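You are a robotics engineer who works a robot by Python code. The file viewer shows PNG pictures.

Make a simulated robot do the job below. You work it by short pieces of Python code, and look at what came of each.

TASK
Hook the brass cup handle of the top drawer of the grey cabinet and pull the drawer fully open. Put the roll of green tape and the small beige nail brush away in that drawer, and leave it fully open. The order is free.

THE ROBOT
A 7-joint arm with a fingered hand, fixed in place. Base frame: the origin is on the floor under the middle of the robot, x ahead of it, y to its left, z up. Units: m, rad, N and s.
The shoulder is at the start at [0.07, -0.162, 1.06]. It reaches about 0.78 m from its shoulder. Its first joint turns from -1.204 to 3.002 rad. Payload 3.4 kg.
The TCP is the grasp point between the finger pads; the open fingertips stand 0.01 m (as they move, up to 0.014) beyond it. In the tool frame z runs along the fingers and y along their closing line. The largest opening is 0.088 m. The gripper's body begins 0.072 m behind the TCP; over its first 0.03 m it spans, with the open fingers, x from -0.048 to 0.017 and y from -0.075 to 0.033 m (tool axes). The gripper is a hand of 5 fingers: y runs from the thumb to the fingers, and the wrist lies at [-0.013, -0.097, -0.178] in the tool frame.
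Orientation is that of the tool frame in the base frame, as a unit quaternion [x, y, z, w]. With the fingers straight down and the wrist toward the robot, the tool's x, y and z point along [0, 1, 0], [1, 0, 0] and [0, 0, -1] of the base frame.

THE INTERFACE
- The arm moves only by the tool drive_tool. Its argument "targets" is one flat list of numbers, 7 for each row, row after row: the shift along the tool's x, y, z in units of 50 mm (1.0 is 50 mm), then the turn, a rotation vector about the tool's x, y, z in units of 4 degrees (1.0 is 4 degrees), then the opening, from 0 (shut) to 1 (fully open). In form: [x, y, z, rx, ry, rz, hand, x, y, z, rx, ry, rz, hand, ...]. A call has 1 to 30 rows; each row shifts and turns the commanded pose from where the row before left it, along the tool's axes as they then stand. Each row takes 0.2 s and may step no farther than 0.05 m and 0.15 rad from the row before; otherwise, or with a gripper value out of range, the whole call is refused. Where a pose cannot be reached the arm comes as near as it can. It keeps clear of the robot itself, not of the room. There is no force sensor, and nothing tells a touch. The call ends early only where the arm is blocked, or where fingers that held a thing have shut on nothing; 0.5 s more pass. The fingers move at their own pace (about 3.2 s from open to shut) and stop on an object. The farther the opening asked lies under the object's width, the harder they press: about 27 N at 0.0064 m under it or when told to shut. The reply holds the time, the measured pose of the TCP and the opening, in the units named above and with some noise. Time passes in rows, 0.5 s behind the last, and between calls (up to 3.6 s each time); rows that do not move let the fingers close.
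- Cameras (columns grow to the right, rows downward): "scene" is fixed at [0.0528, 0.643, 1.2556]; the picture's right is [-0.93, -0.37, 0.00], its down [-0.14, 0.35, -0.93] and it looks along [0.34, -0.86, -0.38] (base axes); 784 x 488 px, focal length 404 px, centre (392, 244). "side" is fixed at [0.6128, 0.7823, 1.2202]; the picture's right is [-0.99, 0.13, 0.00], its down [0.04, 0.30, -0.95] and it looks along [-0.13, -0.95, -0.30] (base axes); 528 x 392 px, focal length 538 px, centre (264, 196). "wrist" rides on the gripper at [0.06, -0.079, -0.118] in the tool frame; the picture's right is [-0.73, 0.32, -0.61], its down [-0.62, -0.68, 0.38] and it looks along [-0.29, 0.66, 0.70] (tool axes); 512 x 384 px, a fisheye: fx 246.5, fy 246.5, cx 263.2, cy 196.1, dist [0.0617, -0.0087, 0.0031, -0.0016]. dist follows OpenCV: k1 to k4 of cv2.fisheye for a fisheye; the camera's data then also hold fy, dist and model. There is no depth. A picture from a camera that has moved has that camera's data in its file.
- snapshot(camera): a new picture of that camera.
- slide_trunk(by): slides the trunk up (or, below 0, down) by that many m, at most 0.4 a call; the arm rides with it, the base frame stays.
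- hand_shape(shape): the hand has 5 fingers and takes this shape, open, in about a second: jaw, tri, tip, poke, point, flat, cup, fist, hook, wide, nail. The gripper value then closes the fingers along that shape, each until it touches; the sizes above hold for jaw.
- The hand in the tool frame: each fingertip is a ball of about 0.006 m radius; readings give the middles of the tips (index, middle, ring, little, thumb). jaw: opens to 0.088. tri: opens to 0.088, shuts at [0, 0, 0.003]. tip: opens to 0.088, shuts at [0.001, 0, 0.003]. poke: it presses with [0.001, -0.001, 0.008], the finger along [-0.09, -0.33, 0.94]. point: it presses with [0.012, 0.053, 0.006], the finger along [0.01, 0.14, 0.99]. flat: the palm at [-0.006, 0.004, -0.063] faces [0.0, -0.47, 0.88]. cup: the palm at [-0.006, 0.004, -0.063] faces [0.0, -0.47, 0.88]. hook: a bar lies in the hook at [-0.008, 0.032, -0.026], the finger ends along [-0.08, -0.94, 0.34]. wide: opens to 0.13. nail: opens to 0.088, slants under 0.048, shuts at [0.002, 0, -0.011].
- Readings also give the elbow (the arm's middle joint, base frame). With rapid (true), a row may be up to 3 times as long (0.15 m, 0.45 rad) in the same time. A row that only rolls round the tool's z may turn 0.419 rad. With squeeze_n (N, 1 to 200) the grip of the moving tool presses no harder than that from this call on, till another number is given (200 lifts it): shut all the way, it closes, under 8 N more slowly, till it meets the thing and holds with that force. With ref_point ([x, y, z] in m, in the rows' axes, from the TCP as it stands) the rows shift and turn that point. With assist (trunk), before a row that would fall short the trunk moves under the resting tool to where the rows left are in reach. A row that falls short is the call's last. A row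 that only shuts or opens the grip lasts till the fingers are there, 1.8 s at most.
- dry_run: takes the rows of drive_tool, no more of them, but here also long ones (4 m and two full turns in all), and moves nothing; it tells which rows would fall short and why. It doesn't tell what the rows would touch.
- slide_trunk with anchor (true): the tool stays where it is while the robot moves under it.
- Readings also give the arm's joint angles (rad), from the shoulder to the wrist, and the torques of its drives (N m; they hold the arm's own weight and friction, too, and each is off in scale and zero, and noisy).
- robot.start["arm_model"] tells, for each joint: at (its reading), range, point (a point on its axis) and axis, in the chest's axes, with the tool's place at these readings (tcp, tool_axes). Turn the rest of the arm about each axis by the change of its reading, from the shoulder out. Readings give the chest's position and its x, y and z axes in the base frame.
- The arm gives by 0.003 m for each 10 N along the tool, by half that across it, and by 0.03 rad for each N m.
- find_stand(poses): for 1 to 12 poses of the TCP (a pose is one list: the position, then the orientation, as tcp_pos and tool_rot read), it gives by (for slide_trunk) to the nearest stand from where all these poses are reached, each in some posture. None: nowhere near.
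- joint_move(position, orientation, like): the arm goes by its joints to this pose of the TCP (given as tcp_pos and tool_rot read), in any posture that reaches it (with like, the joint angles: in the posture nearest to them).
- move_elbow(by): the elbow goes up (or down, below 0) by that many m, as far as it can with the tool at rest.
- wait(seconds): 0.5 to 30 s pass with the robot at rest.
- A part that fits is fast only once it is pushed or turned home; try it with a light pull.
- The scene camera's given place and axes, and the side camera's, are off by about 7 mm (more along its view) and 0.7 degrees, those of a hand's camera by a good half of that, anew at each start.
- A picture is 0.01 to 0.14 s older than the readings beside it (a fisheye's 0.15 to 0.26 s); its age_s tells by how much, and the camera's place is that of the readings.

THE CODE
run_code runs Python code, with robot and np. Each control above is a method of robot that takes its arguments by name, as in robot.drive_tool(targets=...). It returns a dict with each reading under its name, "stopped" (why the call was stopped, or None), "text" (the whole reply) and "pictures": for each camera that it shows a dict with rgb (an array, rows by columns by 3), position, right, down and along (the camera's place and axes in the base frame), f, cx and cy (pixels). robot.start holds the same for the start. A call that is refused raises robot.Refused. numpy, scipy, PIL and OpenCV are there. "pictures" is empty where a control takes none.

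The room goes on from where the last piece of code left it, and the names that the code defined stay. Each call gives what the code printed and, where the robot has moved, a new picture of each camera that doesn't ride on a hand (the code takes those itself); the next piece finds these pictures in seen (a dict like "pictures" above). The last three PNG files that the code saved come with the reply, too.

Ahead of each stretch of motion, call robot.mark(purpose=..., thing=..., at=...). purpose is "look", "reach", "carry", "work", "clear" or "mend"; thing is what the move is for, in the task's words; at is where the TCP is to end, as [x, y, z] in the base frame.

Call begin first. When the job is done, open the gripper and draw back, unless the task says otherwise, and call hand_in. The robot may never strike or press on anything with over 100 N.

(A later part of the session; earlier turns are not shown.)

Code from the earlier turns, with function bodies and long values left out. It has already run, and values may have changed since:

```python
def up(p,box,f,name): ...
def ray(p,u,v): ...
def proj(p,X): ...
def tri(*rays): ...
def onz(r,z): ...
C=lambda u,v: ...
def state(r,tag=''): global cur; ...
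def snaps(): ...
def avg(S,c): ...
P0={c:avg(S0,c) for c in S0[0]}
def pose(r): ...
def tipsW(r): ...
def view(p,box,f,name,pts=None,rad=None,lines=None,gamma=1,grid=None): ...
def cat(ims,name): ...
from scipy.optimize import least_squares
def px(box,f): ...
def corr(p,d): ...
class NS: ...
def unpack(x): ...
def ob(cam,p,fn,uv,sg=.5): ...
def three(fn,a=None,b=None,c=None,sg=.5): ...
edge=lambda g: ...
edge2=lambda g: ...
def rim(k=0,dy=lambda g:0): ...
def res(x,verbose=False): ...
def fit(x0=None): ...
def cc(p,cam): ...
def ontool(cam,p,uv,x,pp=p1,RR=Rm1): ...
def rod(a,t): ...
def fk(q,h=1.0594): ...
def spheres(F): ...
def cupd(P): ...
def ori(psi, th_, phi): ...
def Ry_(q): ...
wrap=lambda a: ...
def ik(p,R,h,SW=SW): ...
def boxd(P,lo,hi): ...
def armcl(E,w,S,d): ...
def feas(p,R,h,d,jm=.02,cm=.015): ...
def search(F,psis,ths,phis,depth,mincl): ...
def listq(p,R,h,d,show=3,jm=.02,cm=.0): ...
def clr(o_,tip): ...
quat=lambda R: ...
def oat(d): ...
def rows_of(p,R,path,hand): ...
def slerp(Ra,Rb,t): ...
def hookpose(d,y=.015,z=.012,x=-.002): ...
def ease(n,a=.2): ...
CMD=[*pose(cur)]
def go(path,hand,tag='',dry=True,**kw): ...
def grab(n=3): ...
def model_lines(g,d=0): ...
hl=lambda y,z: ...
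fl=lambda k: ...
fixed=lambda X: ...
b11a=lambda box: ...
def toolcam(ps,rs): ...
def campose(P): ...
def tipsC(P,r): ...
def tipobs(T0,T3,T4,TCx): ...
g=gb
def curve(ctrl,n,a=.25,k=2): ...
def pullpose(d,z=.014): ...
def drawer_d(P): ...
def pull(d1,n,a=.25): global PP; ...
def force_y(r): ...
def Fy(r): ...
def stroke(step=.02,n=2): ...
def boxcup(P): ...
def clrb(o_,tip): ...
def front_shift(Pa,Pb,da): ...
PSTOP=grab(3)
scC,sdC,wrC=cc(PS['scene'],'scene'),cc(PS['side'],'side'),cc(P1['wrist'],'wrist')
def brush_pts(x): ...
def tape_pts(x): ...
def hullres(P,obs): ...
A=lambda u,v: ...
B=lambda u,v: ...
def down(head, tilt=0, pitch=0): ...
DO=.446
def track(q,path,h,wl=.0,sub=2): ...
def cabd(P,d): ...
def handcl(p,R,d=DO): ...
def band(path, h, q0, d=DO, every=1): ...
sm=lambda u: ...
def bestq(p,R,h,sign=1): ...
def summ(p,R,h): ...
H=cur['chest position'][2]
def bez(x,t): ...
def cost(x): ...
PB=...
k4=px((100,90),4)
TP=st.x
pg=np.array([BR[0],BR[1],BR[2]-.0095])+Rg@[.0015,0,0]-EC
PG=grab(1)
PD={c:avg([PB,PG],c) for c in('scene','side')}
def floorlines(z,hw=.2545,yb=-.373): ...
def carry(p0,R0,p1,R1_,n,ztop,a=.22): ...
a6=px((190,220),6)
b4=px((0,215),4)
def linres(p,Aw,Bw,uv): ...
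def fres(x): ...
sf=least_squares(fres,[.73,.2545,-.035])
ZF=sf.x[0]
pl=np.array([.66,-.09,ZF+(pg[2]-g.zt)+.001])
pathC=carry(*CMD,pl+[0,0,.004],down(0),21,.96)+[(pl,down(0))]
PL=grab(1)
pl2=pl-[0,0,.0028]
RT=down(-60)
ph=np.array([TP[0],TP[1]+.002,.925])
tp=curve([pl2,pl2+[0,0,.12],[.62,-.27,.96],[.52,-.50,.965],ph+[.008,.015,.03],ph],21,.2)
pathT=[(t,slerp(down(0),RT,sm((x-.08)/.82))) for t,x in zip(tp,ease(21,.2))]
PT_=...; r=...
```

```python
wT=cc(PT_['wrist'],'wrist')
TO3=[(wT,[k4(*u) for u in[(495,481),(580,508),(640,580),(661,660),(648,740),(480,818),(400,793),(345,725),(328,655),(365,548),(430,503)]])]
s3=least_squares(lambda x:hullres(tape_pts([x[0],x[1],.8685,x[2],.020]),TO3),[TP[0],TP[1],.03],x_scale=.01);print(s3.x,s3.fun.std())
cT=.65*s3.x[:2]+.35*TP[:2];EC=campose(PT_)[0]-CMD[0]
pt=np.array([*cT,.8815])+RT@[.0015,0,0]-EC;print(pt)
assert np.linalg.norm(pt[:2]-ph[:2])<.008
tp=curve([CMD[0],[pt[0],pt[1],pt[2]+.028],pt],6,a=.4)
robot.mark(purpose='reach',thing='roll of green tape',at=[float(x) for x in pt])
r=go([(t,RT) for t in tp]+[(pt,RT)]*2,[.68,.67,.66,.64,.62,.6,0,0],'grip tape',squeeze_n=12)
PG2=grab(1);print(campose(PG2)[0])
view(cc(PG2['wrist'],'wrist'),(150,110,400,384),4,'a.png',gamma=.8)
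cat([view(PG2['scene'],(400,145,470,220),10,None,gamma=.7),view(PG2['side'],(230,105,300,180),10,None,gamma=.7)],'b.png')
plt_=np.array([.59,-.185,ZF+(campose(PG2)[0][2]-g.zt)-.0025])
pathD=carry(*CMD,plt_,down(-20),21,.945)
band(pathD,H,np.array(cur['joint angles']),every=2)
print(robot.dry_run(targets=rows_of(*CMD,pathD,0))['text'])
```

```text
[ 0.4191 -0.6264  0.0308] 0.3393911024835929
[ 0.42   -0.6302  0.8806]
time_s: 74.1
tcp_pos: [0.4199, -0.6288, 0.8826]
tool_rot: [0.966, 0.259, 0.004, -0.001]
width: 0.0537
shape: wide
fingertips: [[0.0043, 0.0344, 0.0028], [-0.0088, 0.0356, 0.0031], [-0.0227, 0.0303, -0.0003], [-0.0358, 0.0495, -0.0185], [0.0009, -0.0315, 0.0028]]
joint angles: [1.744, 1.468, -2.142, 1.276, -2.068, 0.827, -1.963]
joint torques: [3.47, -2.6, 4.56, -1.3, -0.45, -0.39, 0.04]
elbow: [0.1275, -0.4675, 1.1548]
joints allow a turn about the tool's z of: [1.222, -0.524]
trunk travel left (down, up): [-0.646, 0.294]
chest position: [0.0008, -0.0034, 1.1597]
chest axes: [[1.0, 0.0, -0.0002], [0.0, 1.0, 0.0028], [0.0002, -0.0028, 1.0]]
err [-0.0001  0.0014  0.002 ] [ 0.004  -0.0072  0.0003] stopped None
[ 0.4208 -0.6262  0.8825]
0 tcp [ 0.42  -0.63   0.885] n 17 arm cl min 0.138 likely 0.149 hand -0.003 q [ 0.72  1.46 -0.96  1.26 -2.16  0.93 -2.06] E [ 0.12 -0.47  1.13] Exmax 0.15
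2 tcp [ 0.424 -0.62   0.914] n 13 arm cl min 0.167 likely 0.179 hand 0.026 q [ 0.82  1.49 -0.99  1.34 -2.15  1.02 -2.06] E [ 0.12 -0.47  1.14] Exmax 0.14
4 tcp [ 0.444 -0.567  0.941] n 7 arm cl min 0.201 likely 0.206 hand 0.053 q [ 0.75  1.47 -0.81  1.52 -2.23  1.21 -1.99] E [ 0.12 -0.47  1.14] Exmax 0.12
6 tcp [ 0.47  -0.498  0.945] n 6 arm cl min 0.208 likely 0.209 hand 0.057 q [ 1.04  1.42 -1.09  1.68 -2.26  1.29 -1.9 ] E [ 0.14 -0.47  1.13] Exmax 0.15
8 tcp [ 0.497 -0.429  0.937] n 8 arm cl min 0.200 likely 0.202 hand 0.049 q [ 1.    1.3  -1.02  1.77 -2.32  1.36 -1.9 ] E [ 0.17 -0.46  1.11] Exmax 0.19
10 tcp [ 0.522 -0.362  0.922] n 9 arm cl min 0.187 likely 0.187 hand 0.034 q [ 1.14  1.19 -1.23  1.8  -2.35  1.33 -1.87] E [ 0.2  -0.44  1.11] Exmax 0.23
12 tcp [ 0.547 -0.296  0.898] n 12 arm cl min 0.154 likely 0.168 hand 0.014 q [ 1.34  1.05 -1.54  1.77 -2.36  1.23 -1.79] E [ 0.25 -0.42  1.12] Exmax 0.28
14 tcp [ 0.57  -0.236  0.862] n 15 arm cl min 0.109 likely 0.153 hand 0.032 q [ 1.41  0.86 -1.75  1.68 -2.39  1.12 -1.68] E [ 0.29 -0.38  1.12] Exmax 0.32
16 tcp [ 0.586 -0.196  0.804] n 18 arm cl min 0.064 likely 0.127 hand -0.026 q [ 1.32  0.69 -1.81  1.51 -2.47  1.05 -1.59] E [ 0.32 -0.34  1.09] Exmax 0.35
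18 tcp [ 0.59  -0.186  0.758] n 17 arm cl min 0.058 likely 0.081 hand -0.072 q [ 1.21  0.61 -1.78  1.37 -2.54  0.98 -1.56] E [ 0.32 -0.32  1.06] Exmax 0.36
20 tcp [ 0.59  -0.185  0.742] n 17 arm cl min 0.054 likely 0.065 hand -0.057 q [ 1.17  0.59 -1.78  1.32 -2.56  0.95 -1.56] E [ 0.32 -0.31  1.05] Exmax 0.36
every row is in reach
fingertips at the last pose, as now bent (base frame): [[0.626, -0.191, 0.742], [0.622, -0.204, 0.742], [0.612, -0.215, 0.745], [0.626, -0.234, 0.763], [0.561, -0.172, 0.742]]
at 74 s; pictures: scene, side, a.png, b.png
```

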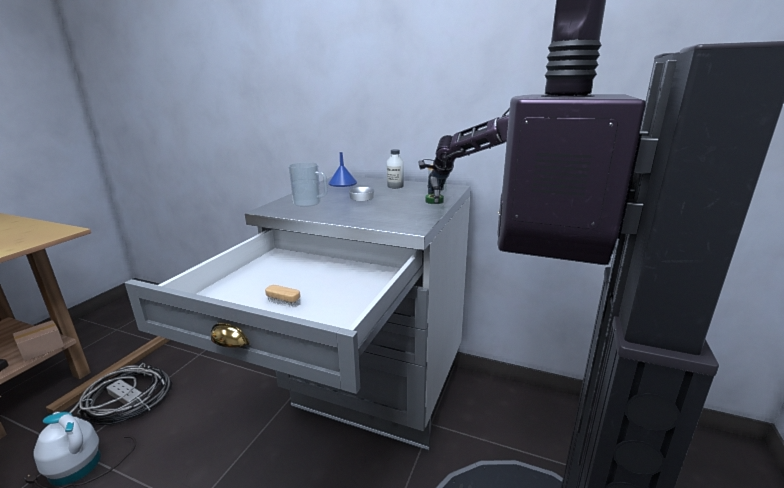

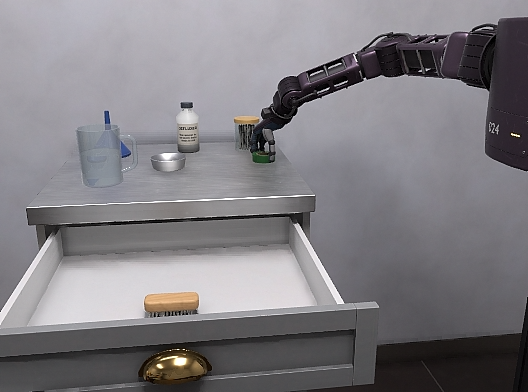

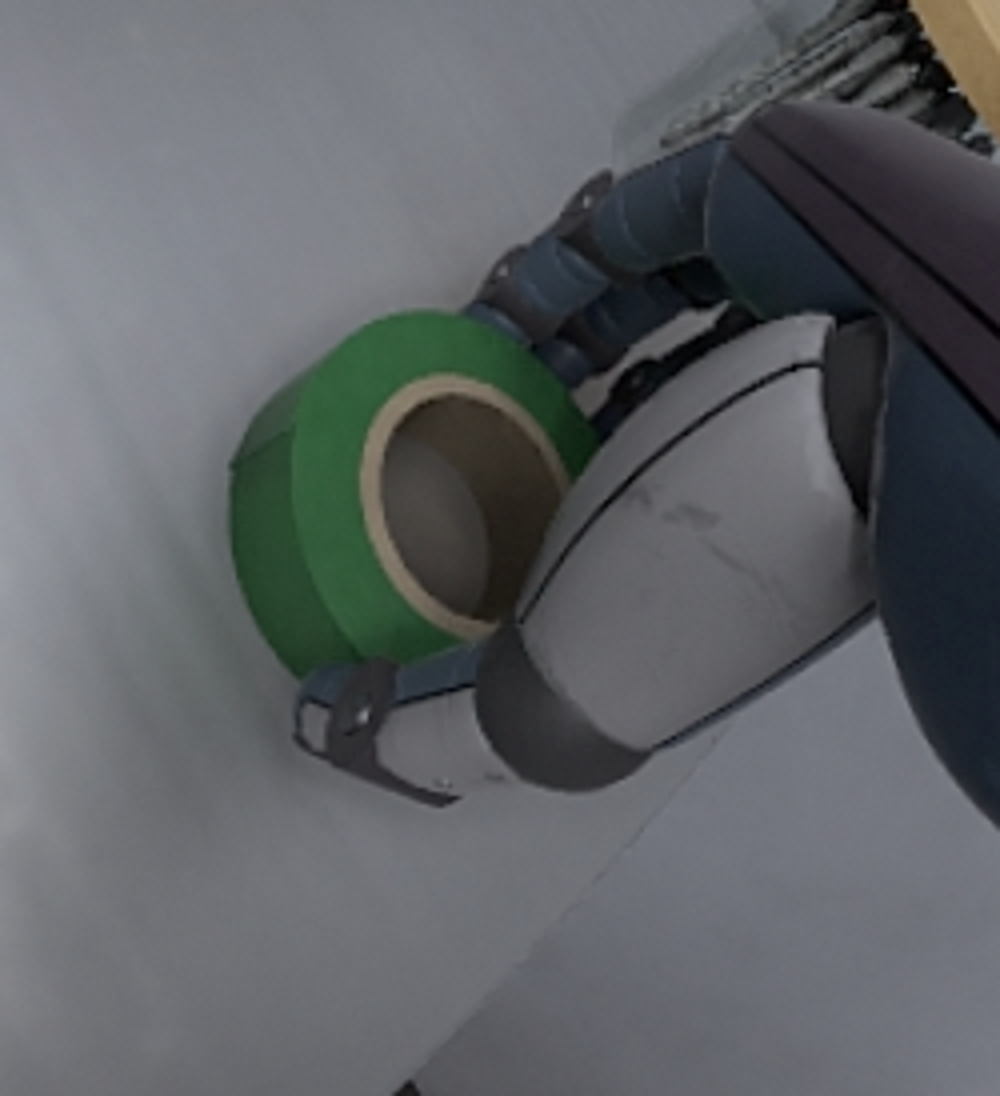

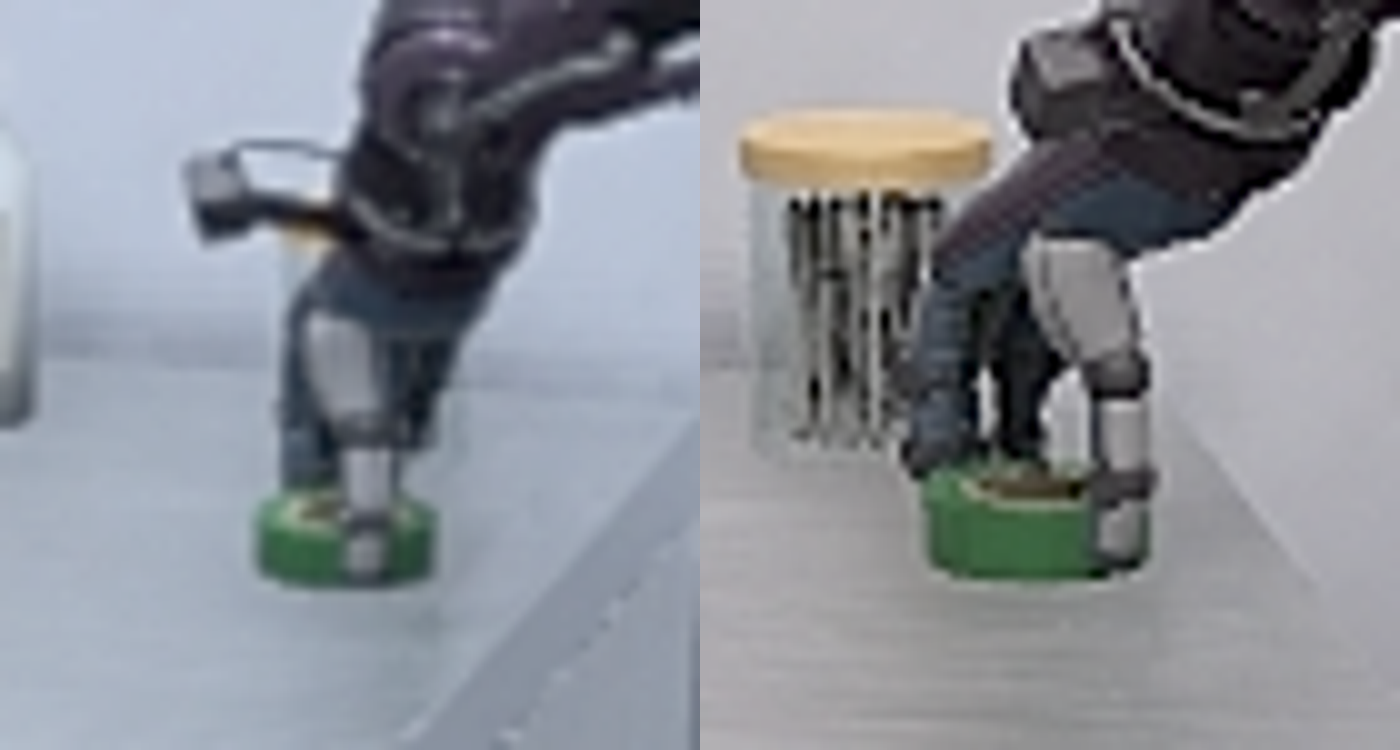

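```python
plt_[:2]=[.585,-.175];RD=down(-20);p0,R0=CMD
tp=curve([p0,[p0[0],p0[1],.945],[.52,-.43,.95],[.575,-.215,.935],[plt_[0],plt_[1],.84],plt_+[0,0,.003]],22,.22)
pathD=[(t,slerp(R0,RD,sm((x-.05)/.8))) for t,x in zip(tp,ease(22,.22))]+[(plt_,RD)]
band(pathD,H,np.array(cur['joint angles']),every=2)
robot.mark(purpose='carry',thing='roll of green tape',at=[float(x) for x in plt_])
r=go(pathD,0,'carry tape')
PL2=grab(1);print('height over floor',campose(PL2)[0][2]-ZF,'was',campose(PG2)[0][2]-g.zt)
view(cc(PL2['wrist'],'wrist'),(150,110,400,384),4,'a.png',gamma=.8)
cat([view(PL2['scene'],(260,235,360,315),7,None),view(PL2['side'],(135,240,245,325),7,None)],'b.png')
```

```text
0 tcp [ 0.42  -0.63   0.885] n 17 arm cl min 0.138 likely 0.149 hand -0.004 q [ 0.72  1.46 -0.96  1.26 -2.16  0.93 -2.06] E [ 0.12 -0.47  1.13] Exmax 0.15
2 tcp [ 0.425 -0.621  0.914] n 13 arm cl min 0.167 likely 0.179 hand 0.026 q [ 0.86  1.49 -1.03  1.33 -2.15  1.02 -2.06] E [ 0.12 -0.47  1.14] Exmax 0.14
4 tcp [ 0.449 -0.571  0.943] n 8 arm cl min 0.202 likely 0.208 hand 0.055 q [ 0.93  1.46 -0.98  1.48 -2.22  1.2  -1.99] E [ 0.13 -0.47  1.14] Exmax 0.13
6 tcp [ 0.483 -0.502  0.948] n 7 arm cl min 0.210 likely 0.213 hand 0.060 q [ 0.94  1.35 -0.92  1.61 -2.29  1.34 -1.95] E [ 0.15 -0.46  1.12] Exmax 0.16
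8 tcp [ 0.513 -0.431  0.948] n 7 arm cl min 0.212 likely 0.212 hand 0.060 q [ 1.13  1.26 -1.13  1.7  -2.31  1.38 -1.9 ] E [ 0.18 -0.45  1.12] Exmax 0.20
10 tcp [ 0.538 -0.358  0.945] n 8 arm cl min 0.210 likely 0.210 hand 0.057 q [ 1.4   1.15 -1.47  1.75 -2.27  1.33 -1.82] E [ 0.22 -0.43  1.14] Exmax 0.24
12 tcp [ 0.557 -0.284  0.938] n 9 arm cl min 0.207 likely 0.210 hand 0.055 q [ 1.56  1.   -1.7   1.77 -2.25  1.28 -1.73] E [ 0.26 -0.41  1.15] Exmax 0.28
14 tcp [ 0.575 -0.214  0.912] n 11 arm cl min 0.176 likely 0.208 hand 0.082 q [ 1.6   0.81 -1.86  1.72 -2.26  1.2  -1.63] E [ 0.3  -0.37  1.16] Exmax 0.32
16 tcp [ 0.583 -0.183  0.844] n 15 arm cl min 0.097 likely 0.166 hand 0.014 q [ 1.47  0.69 -1.91  1.6  -2.37  1.09 -1.53] E [ 0.32 -0.34  1.13] Exmax 0.35
18 tcp [ 0.585 -0.176  0.781] n 17 arm cl min 0.066 likely 0.104 hand -0.049 q [ 1.32  0.61 -1.89  1.46 -2.49  1.02 -1.49] E [ 0.33 -0.32  1.08] Exmax 0.36
20 tcp [ 0.585 -0.175  0.749] n 17 arm cl min 0.057 likely 0.072 hand -0.064 q [ 1.18  0.59 -1.78  1.37 -2.57  1.   -1.54] E [ 0.32 -0.31  1.05] Exmax 0.36
22 tcp [ 0.585 -0.175  0.742] n 16 arm cl min 0.058 likely 0.065 hand -0.057 q [ 1.17  0.58 -1.77  1.34 -2.58  0.98 -1.54] E [ 0.32 -0.31  1.05] Exmax 0.36
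time_s: 79.8
tcp_pos: [0.5869, -0.1728, 0.7451]
tool_rot: [0.821, 0.571, 0.002, 0.001]
width: 0.0537
shape: wide
fingertips: [[0.0043, 0.0344, 0.0028], [-0.0089, 0.0348, 0.0035], [-0.0227, 0.0303, -0.0003], [-0.0358, 0.0495, -0.0185], [-0.0003, -0.0332, 0.002]]
joint angles: [1.312, 0.536, -2.026, 1.347, -2.505, 0.911, -1.379]
joint torques: [9.38, 0.66, 4.3, -0.59, -0.7, 0.06, 0.09]
elbow: [0.3363, -0.2965, 1.0755]
joints allow a turn about the tool's z of: [1.222, -0.873]
trunk travel left (down, up): [-0.646, 0.294]
chest position: [0.0017, -0.0018, 1.1606]
chest axes: [[1.0, 0.0, -0.0011], [0.0, 1.0, 0.0015], [0.0011, -0.0015, 1.0]]
err [0.0019 0.0022 0.0032] [ 0.0007 -0.0044 -0.0063] stopped None
height over floor 0.014143099627616507 was 0.01439952916689824
at 80 s; pictures: scene, side, a.png, b.png
```

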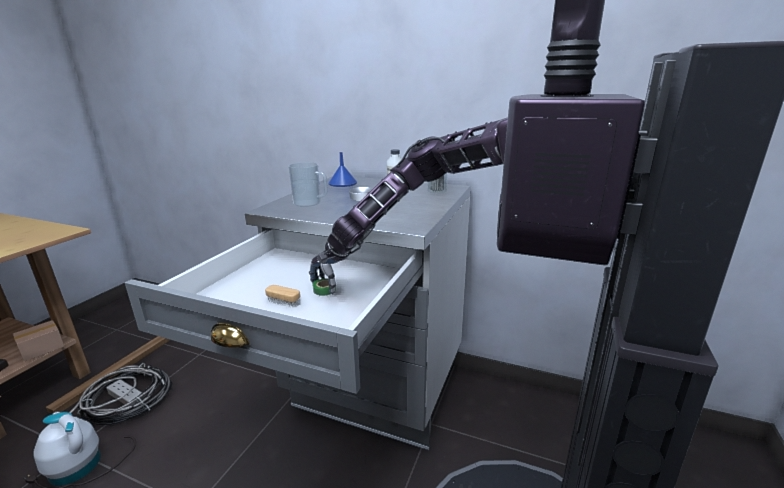

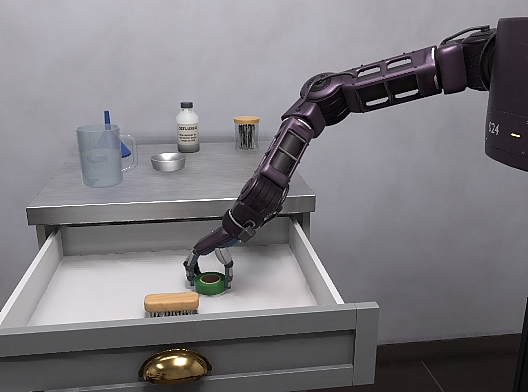

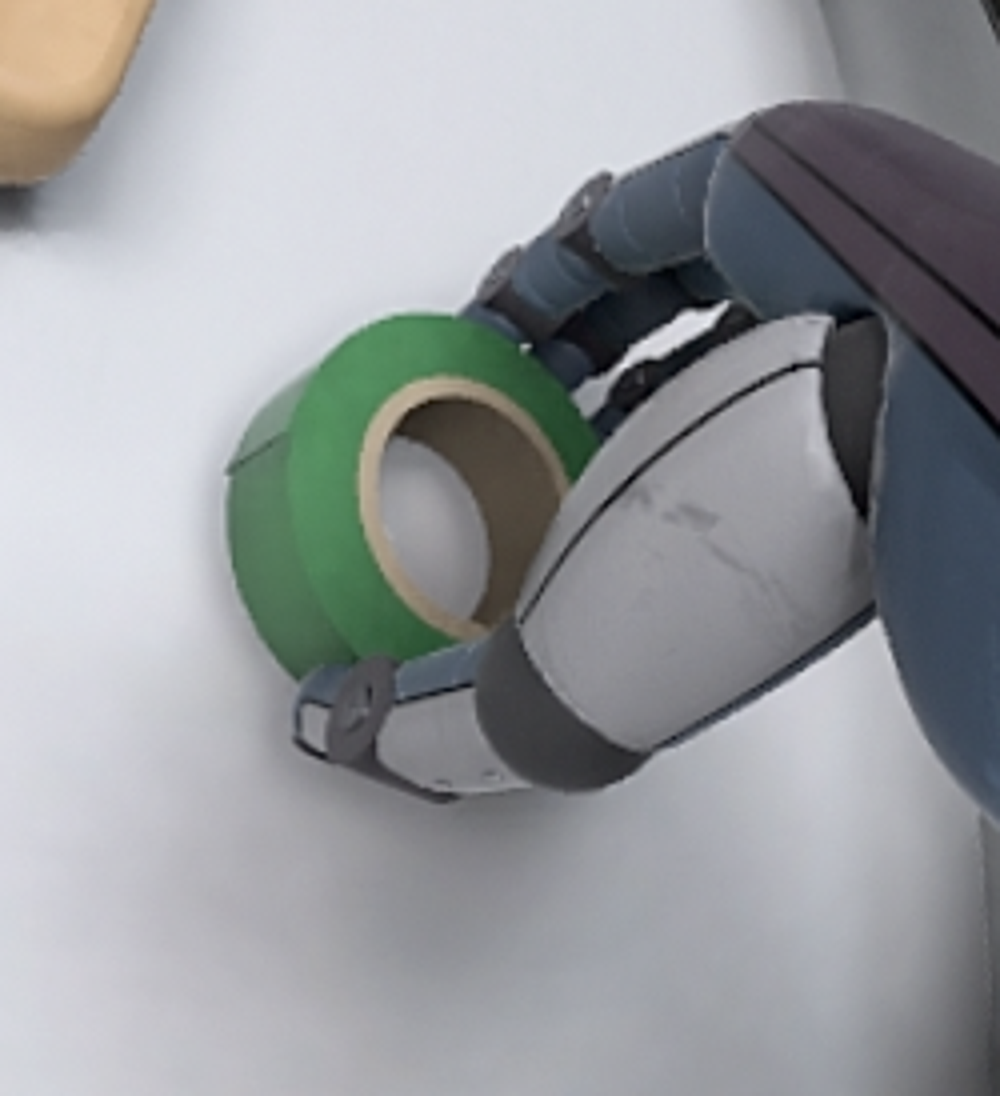

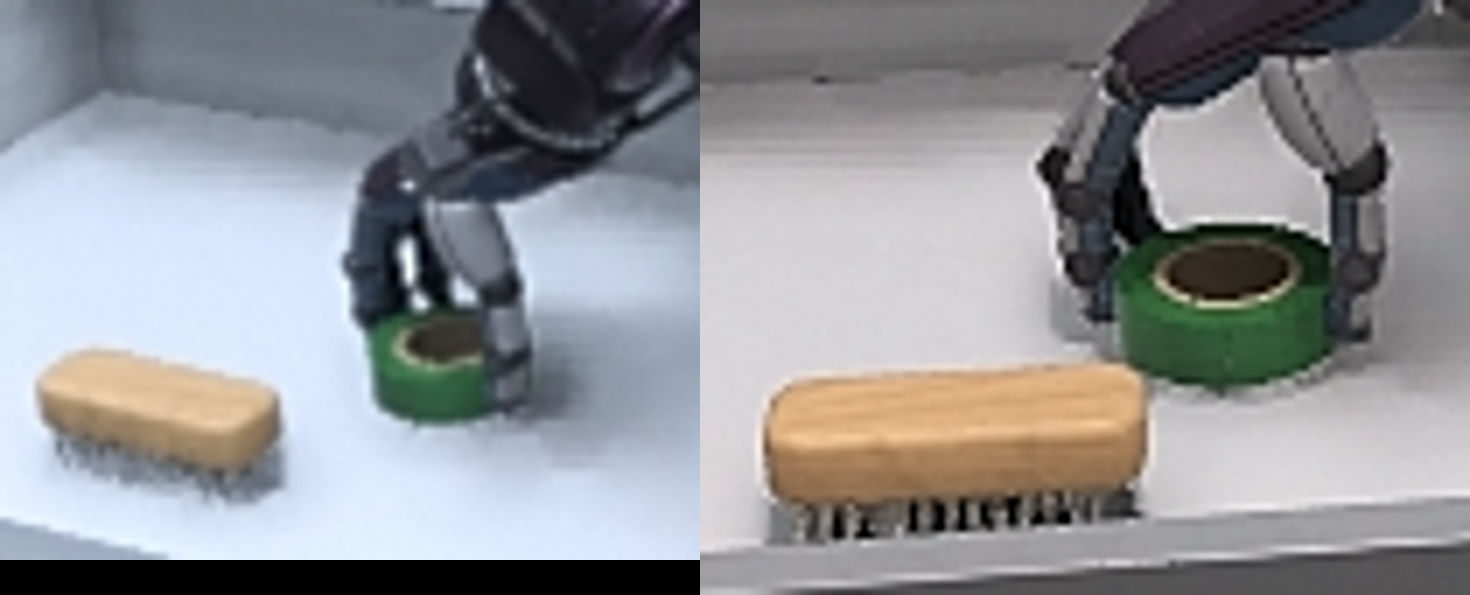

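```python
pe=np.array([.56,-.15,1.0])
tp=curve([plt_,plt_+[0,0,.12],pe],10,.3)
robot.mark(purpose='clear',thing='roll of green tape',at=[float(x) for x in pe])
r=go([(plt_,RD)]+[(t,RD) for t in tp],[.66]+list(np.interp(np.arange(10),[1,8],[.66,1])),'release and clear')
PE=grab(3);print('drawer against its stop position',front_shift(PSTOP,PE,DO))
cat([view(P0['side'],(60,95,300,200),3,None),view(PE['side'],(60,95,300,200),3,None)],'a.png')
view(PE['scene'],(110,130,490,410),3,'b.png')
view(PE['wrist'],(0,0,512,384),2,'c.png')
```

```text
time_s: 83.3
tcp_pos: [0.56, -0.1473, 1.0024]
tool_rot: [0.821, 0.571, 0.002, 0.001]
width: 0.1297
shape: wide
fingertips: [[0.0056, 0.0692, -0.0116], [-0.0089, 0.071, -0.0103], [-0.0239, 0.071, -0.0145], [-0.038, 0.0643, -0.0297], [0.0002, -0.0714, -0.0131]]
joint angles: [1.993, 0.644, -2.087, 1.824, -1.986, 1.22, -1.503]
joint torques: [8.06, -1.84, 4.89, -1.79, -0.71, 0.03, 0.04]
elbow: [0.3143, -0.3267, 1.2536]
joints allow a turn about the tool's z of: [1.047, -0.873]
trunk travel left (down, up): [-0.646, 0.294]
chest position: [0.0015, -0.0017, 1.1607]
chest axes: [[1.0, 0.0, -0.0009], [0.0, 1.0, 0.0015], [0.0009, -0.0015, 1.0]]
err [0.     0.0027 0.0024] [ 0.0007 -0.0044 -0.0063] stopped None
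drawer against its stop position [(-0.0, 0.999), (-0.0, 0.975)]
at 83 s; pictures: scene, side, a.png, b.png, c.png
```

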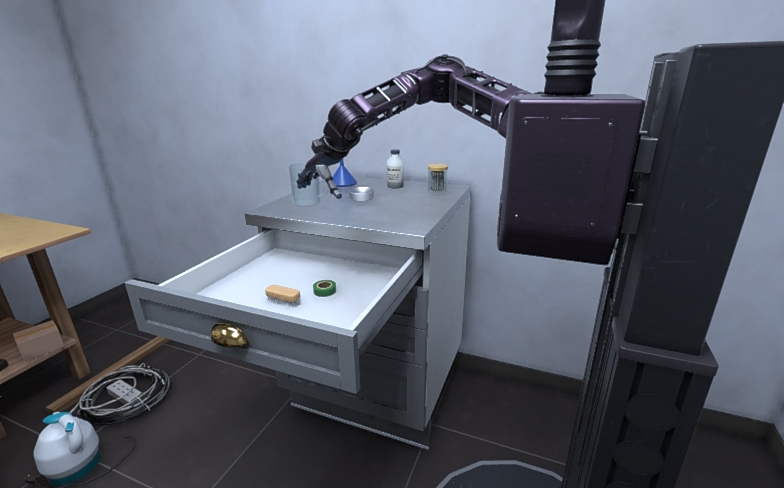

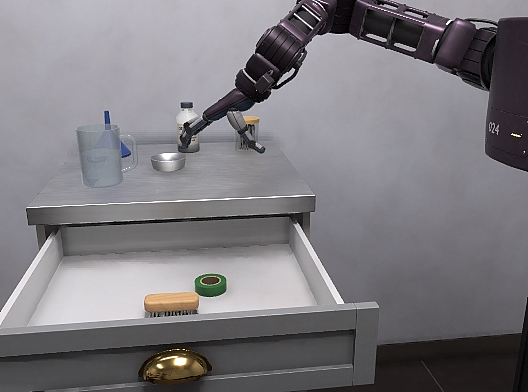

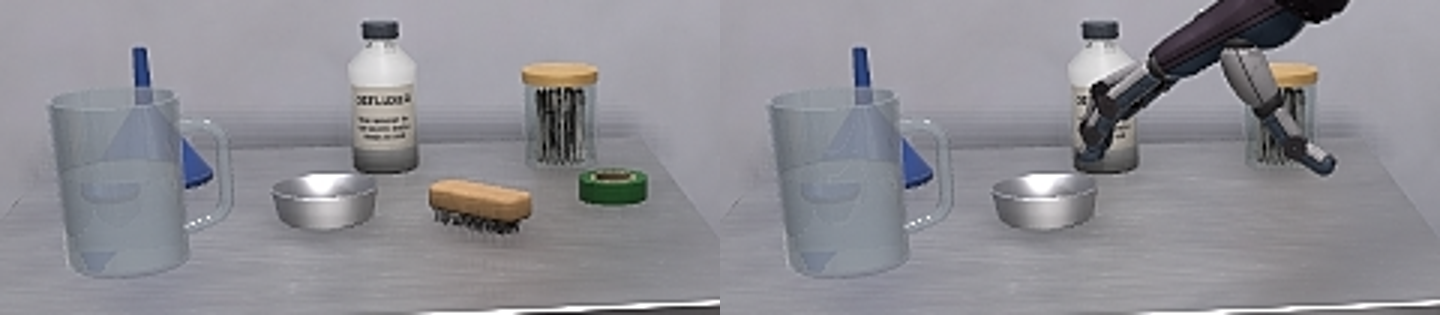

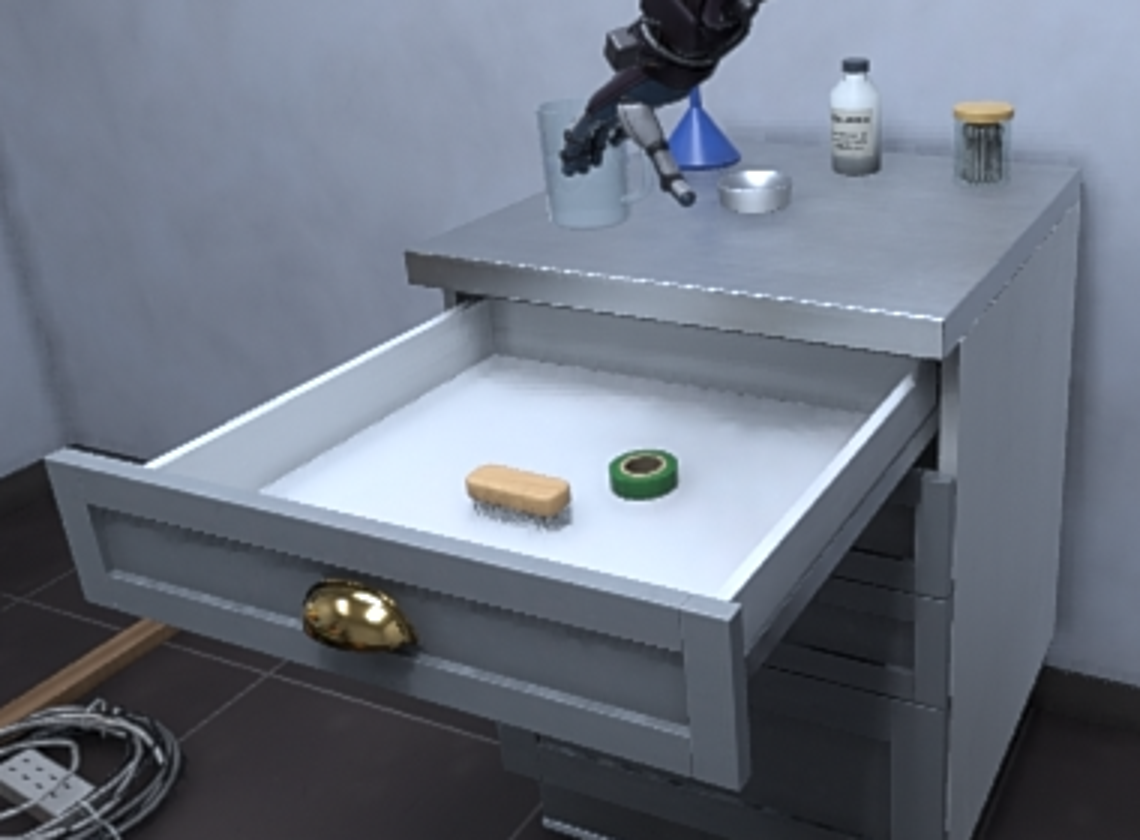

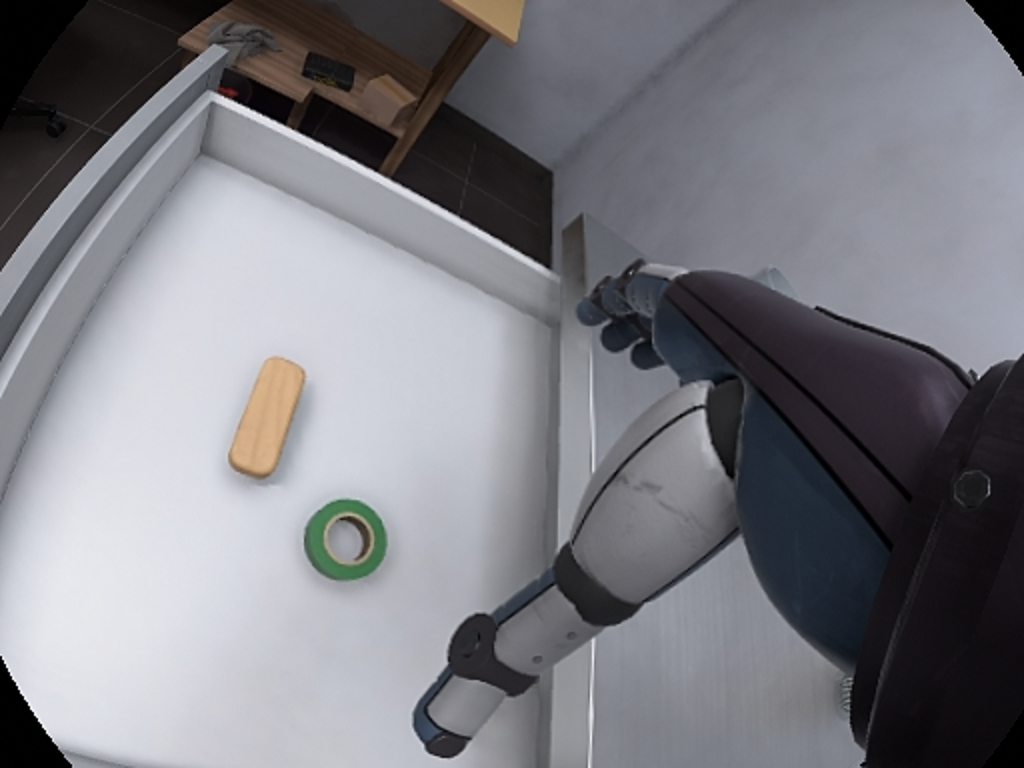

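Request:
hand_in()

```text
Handed in.
```

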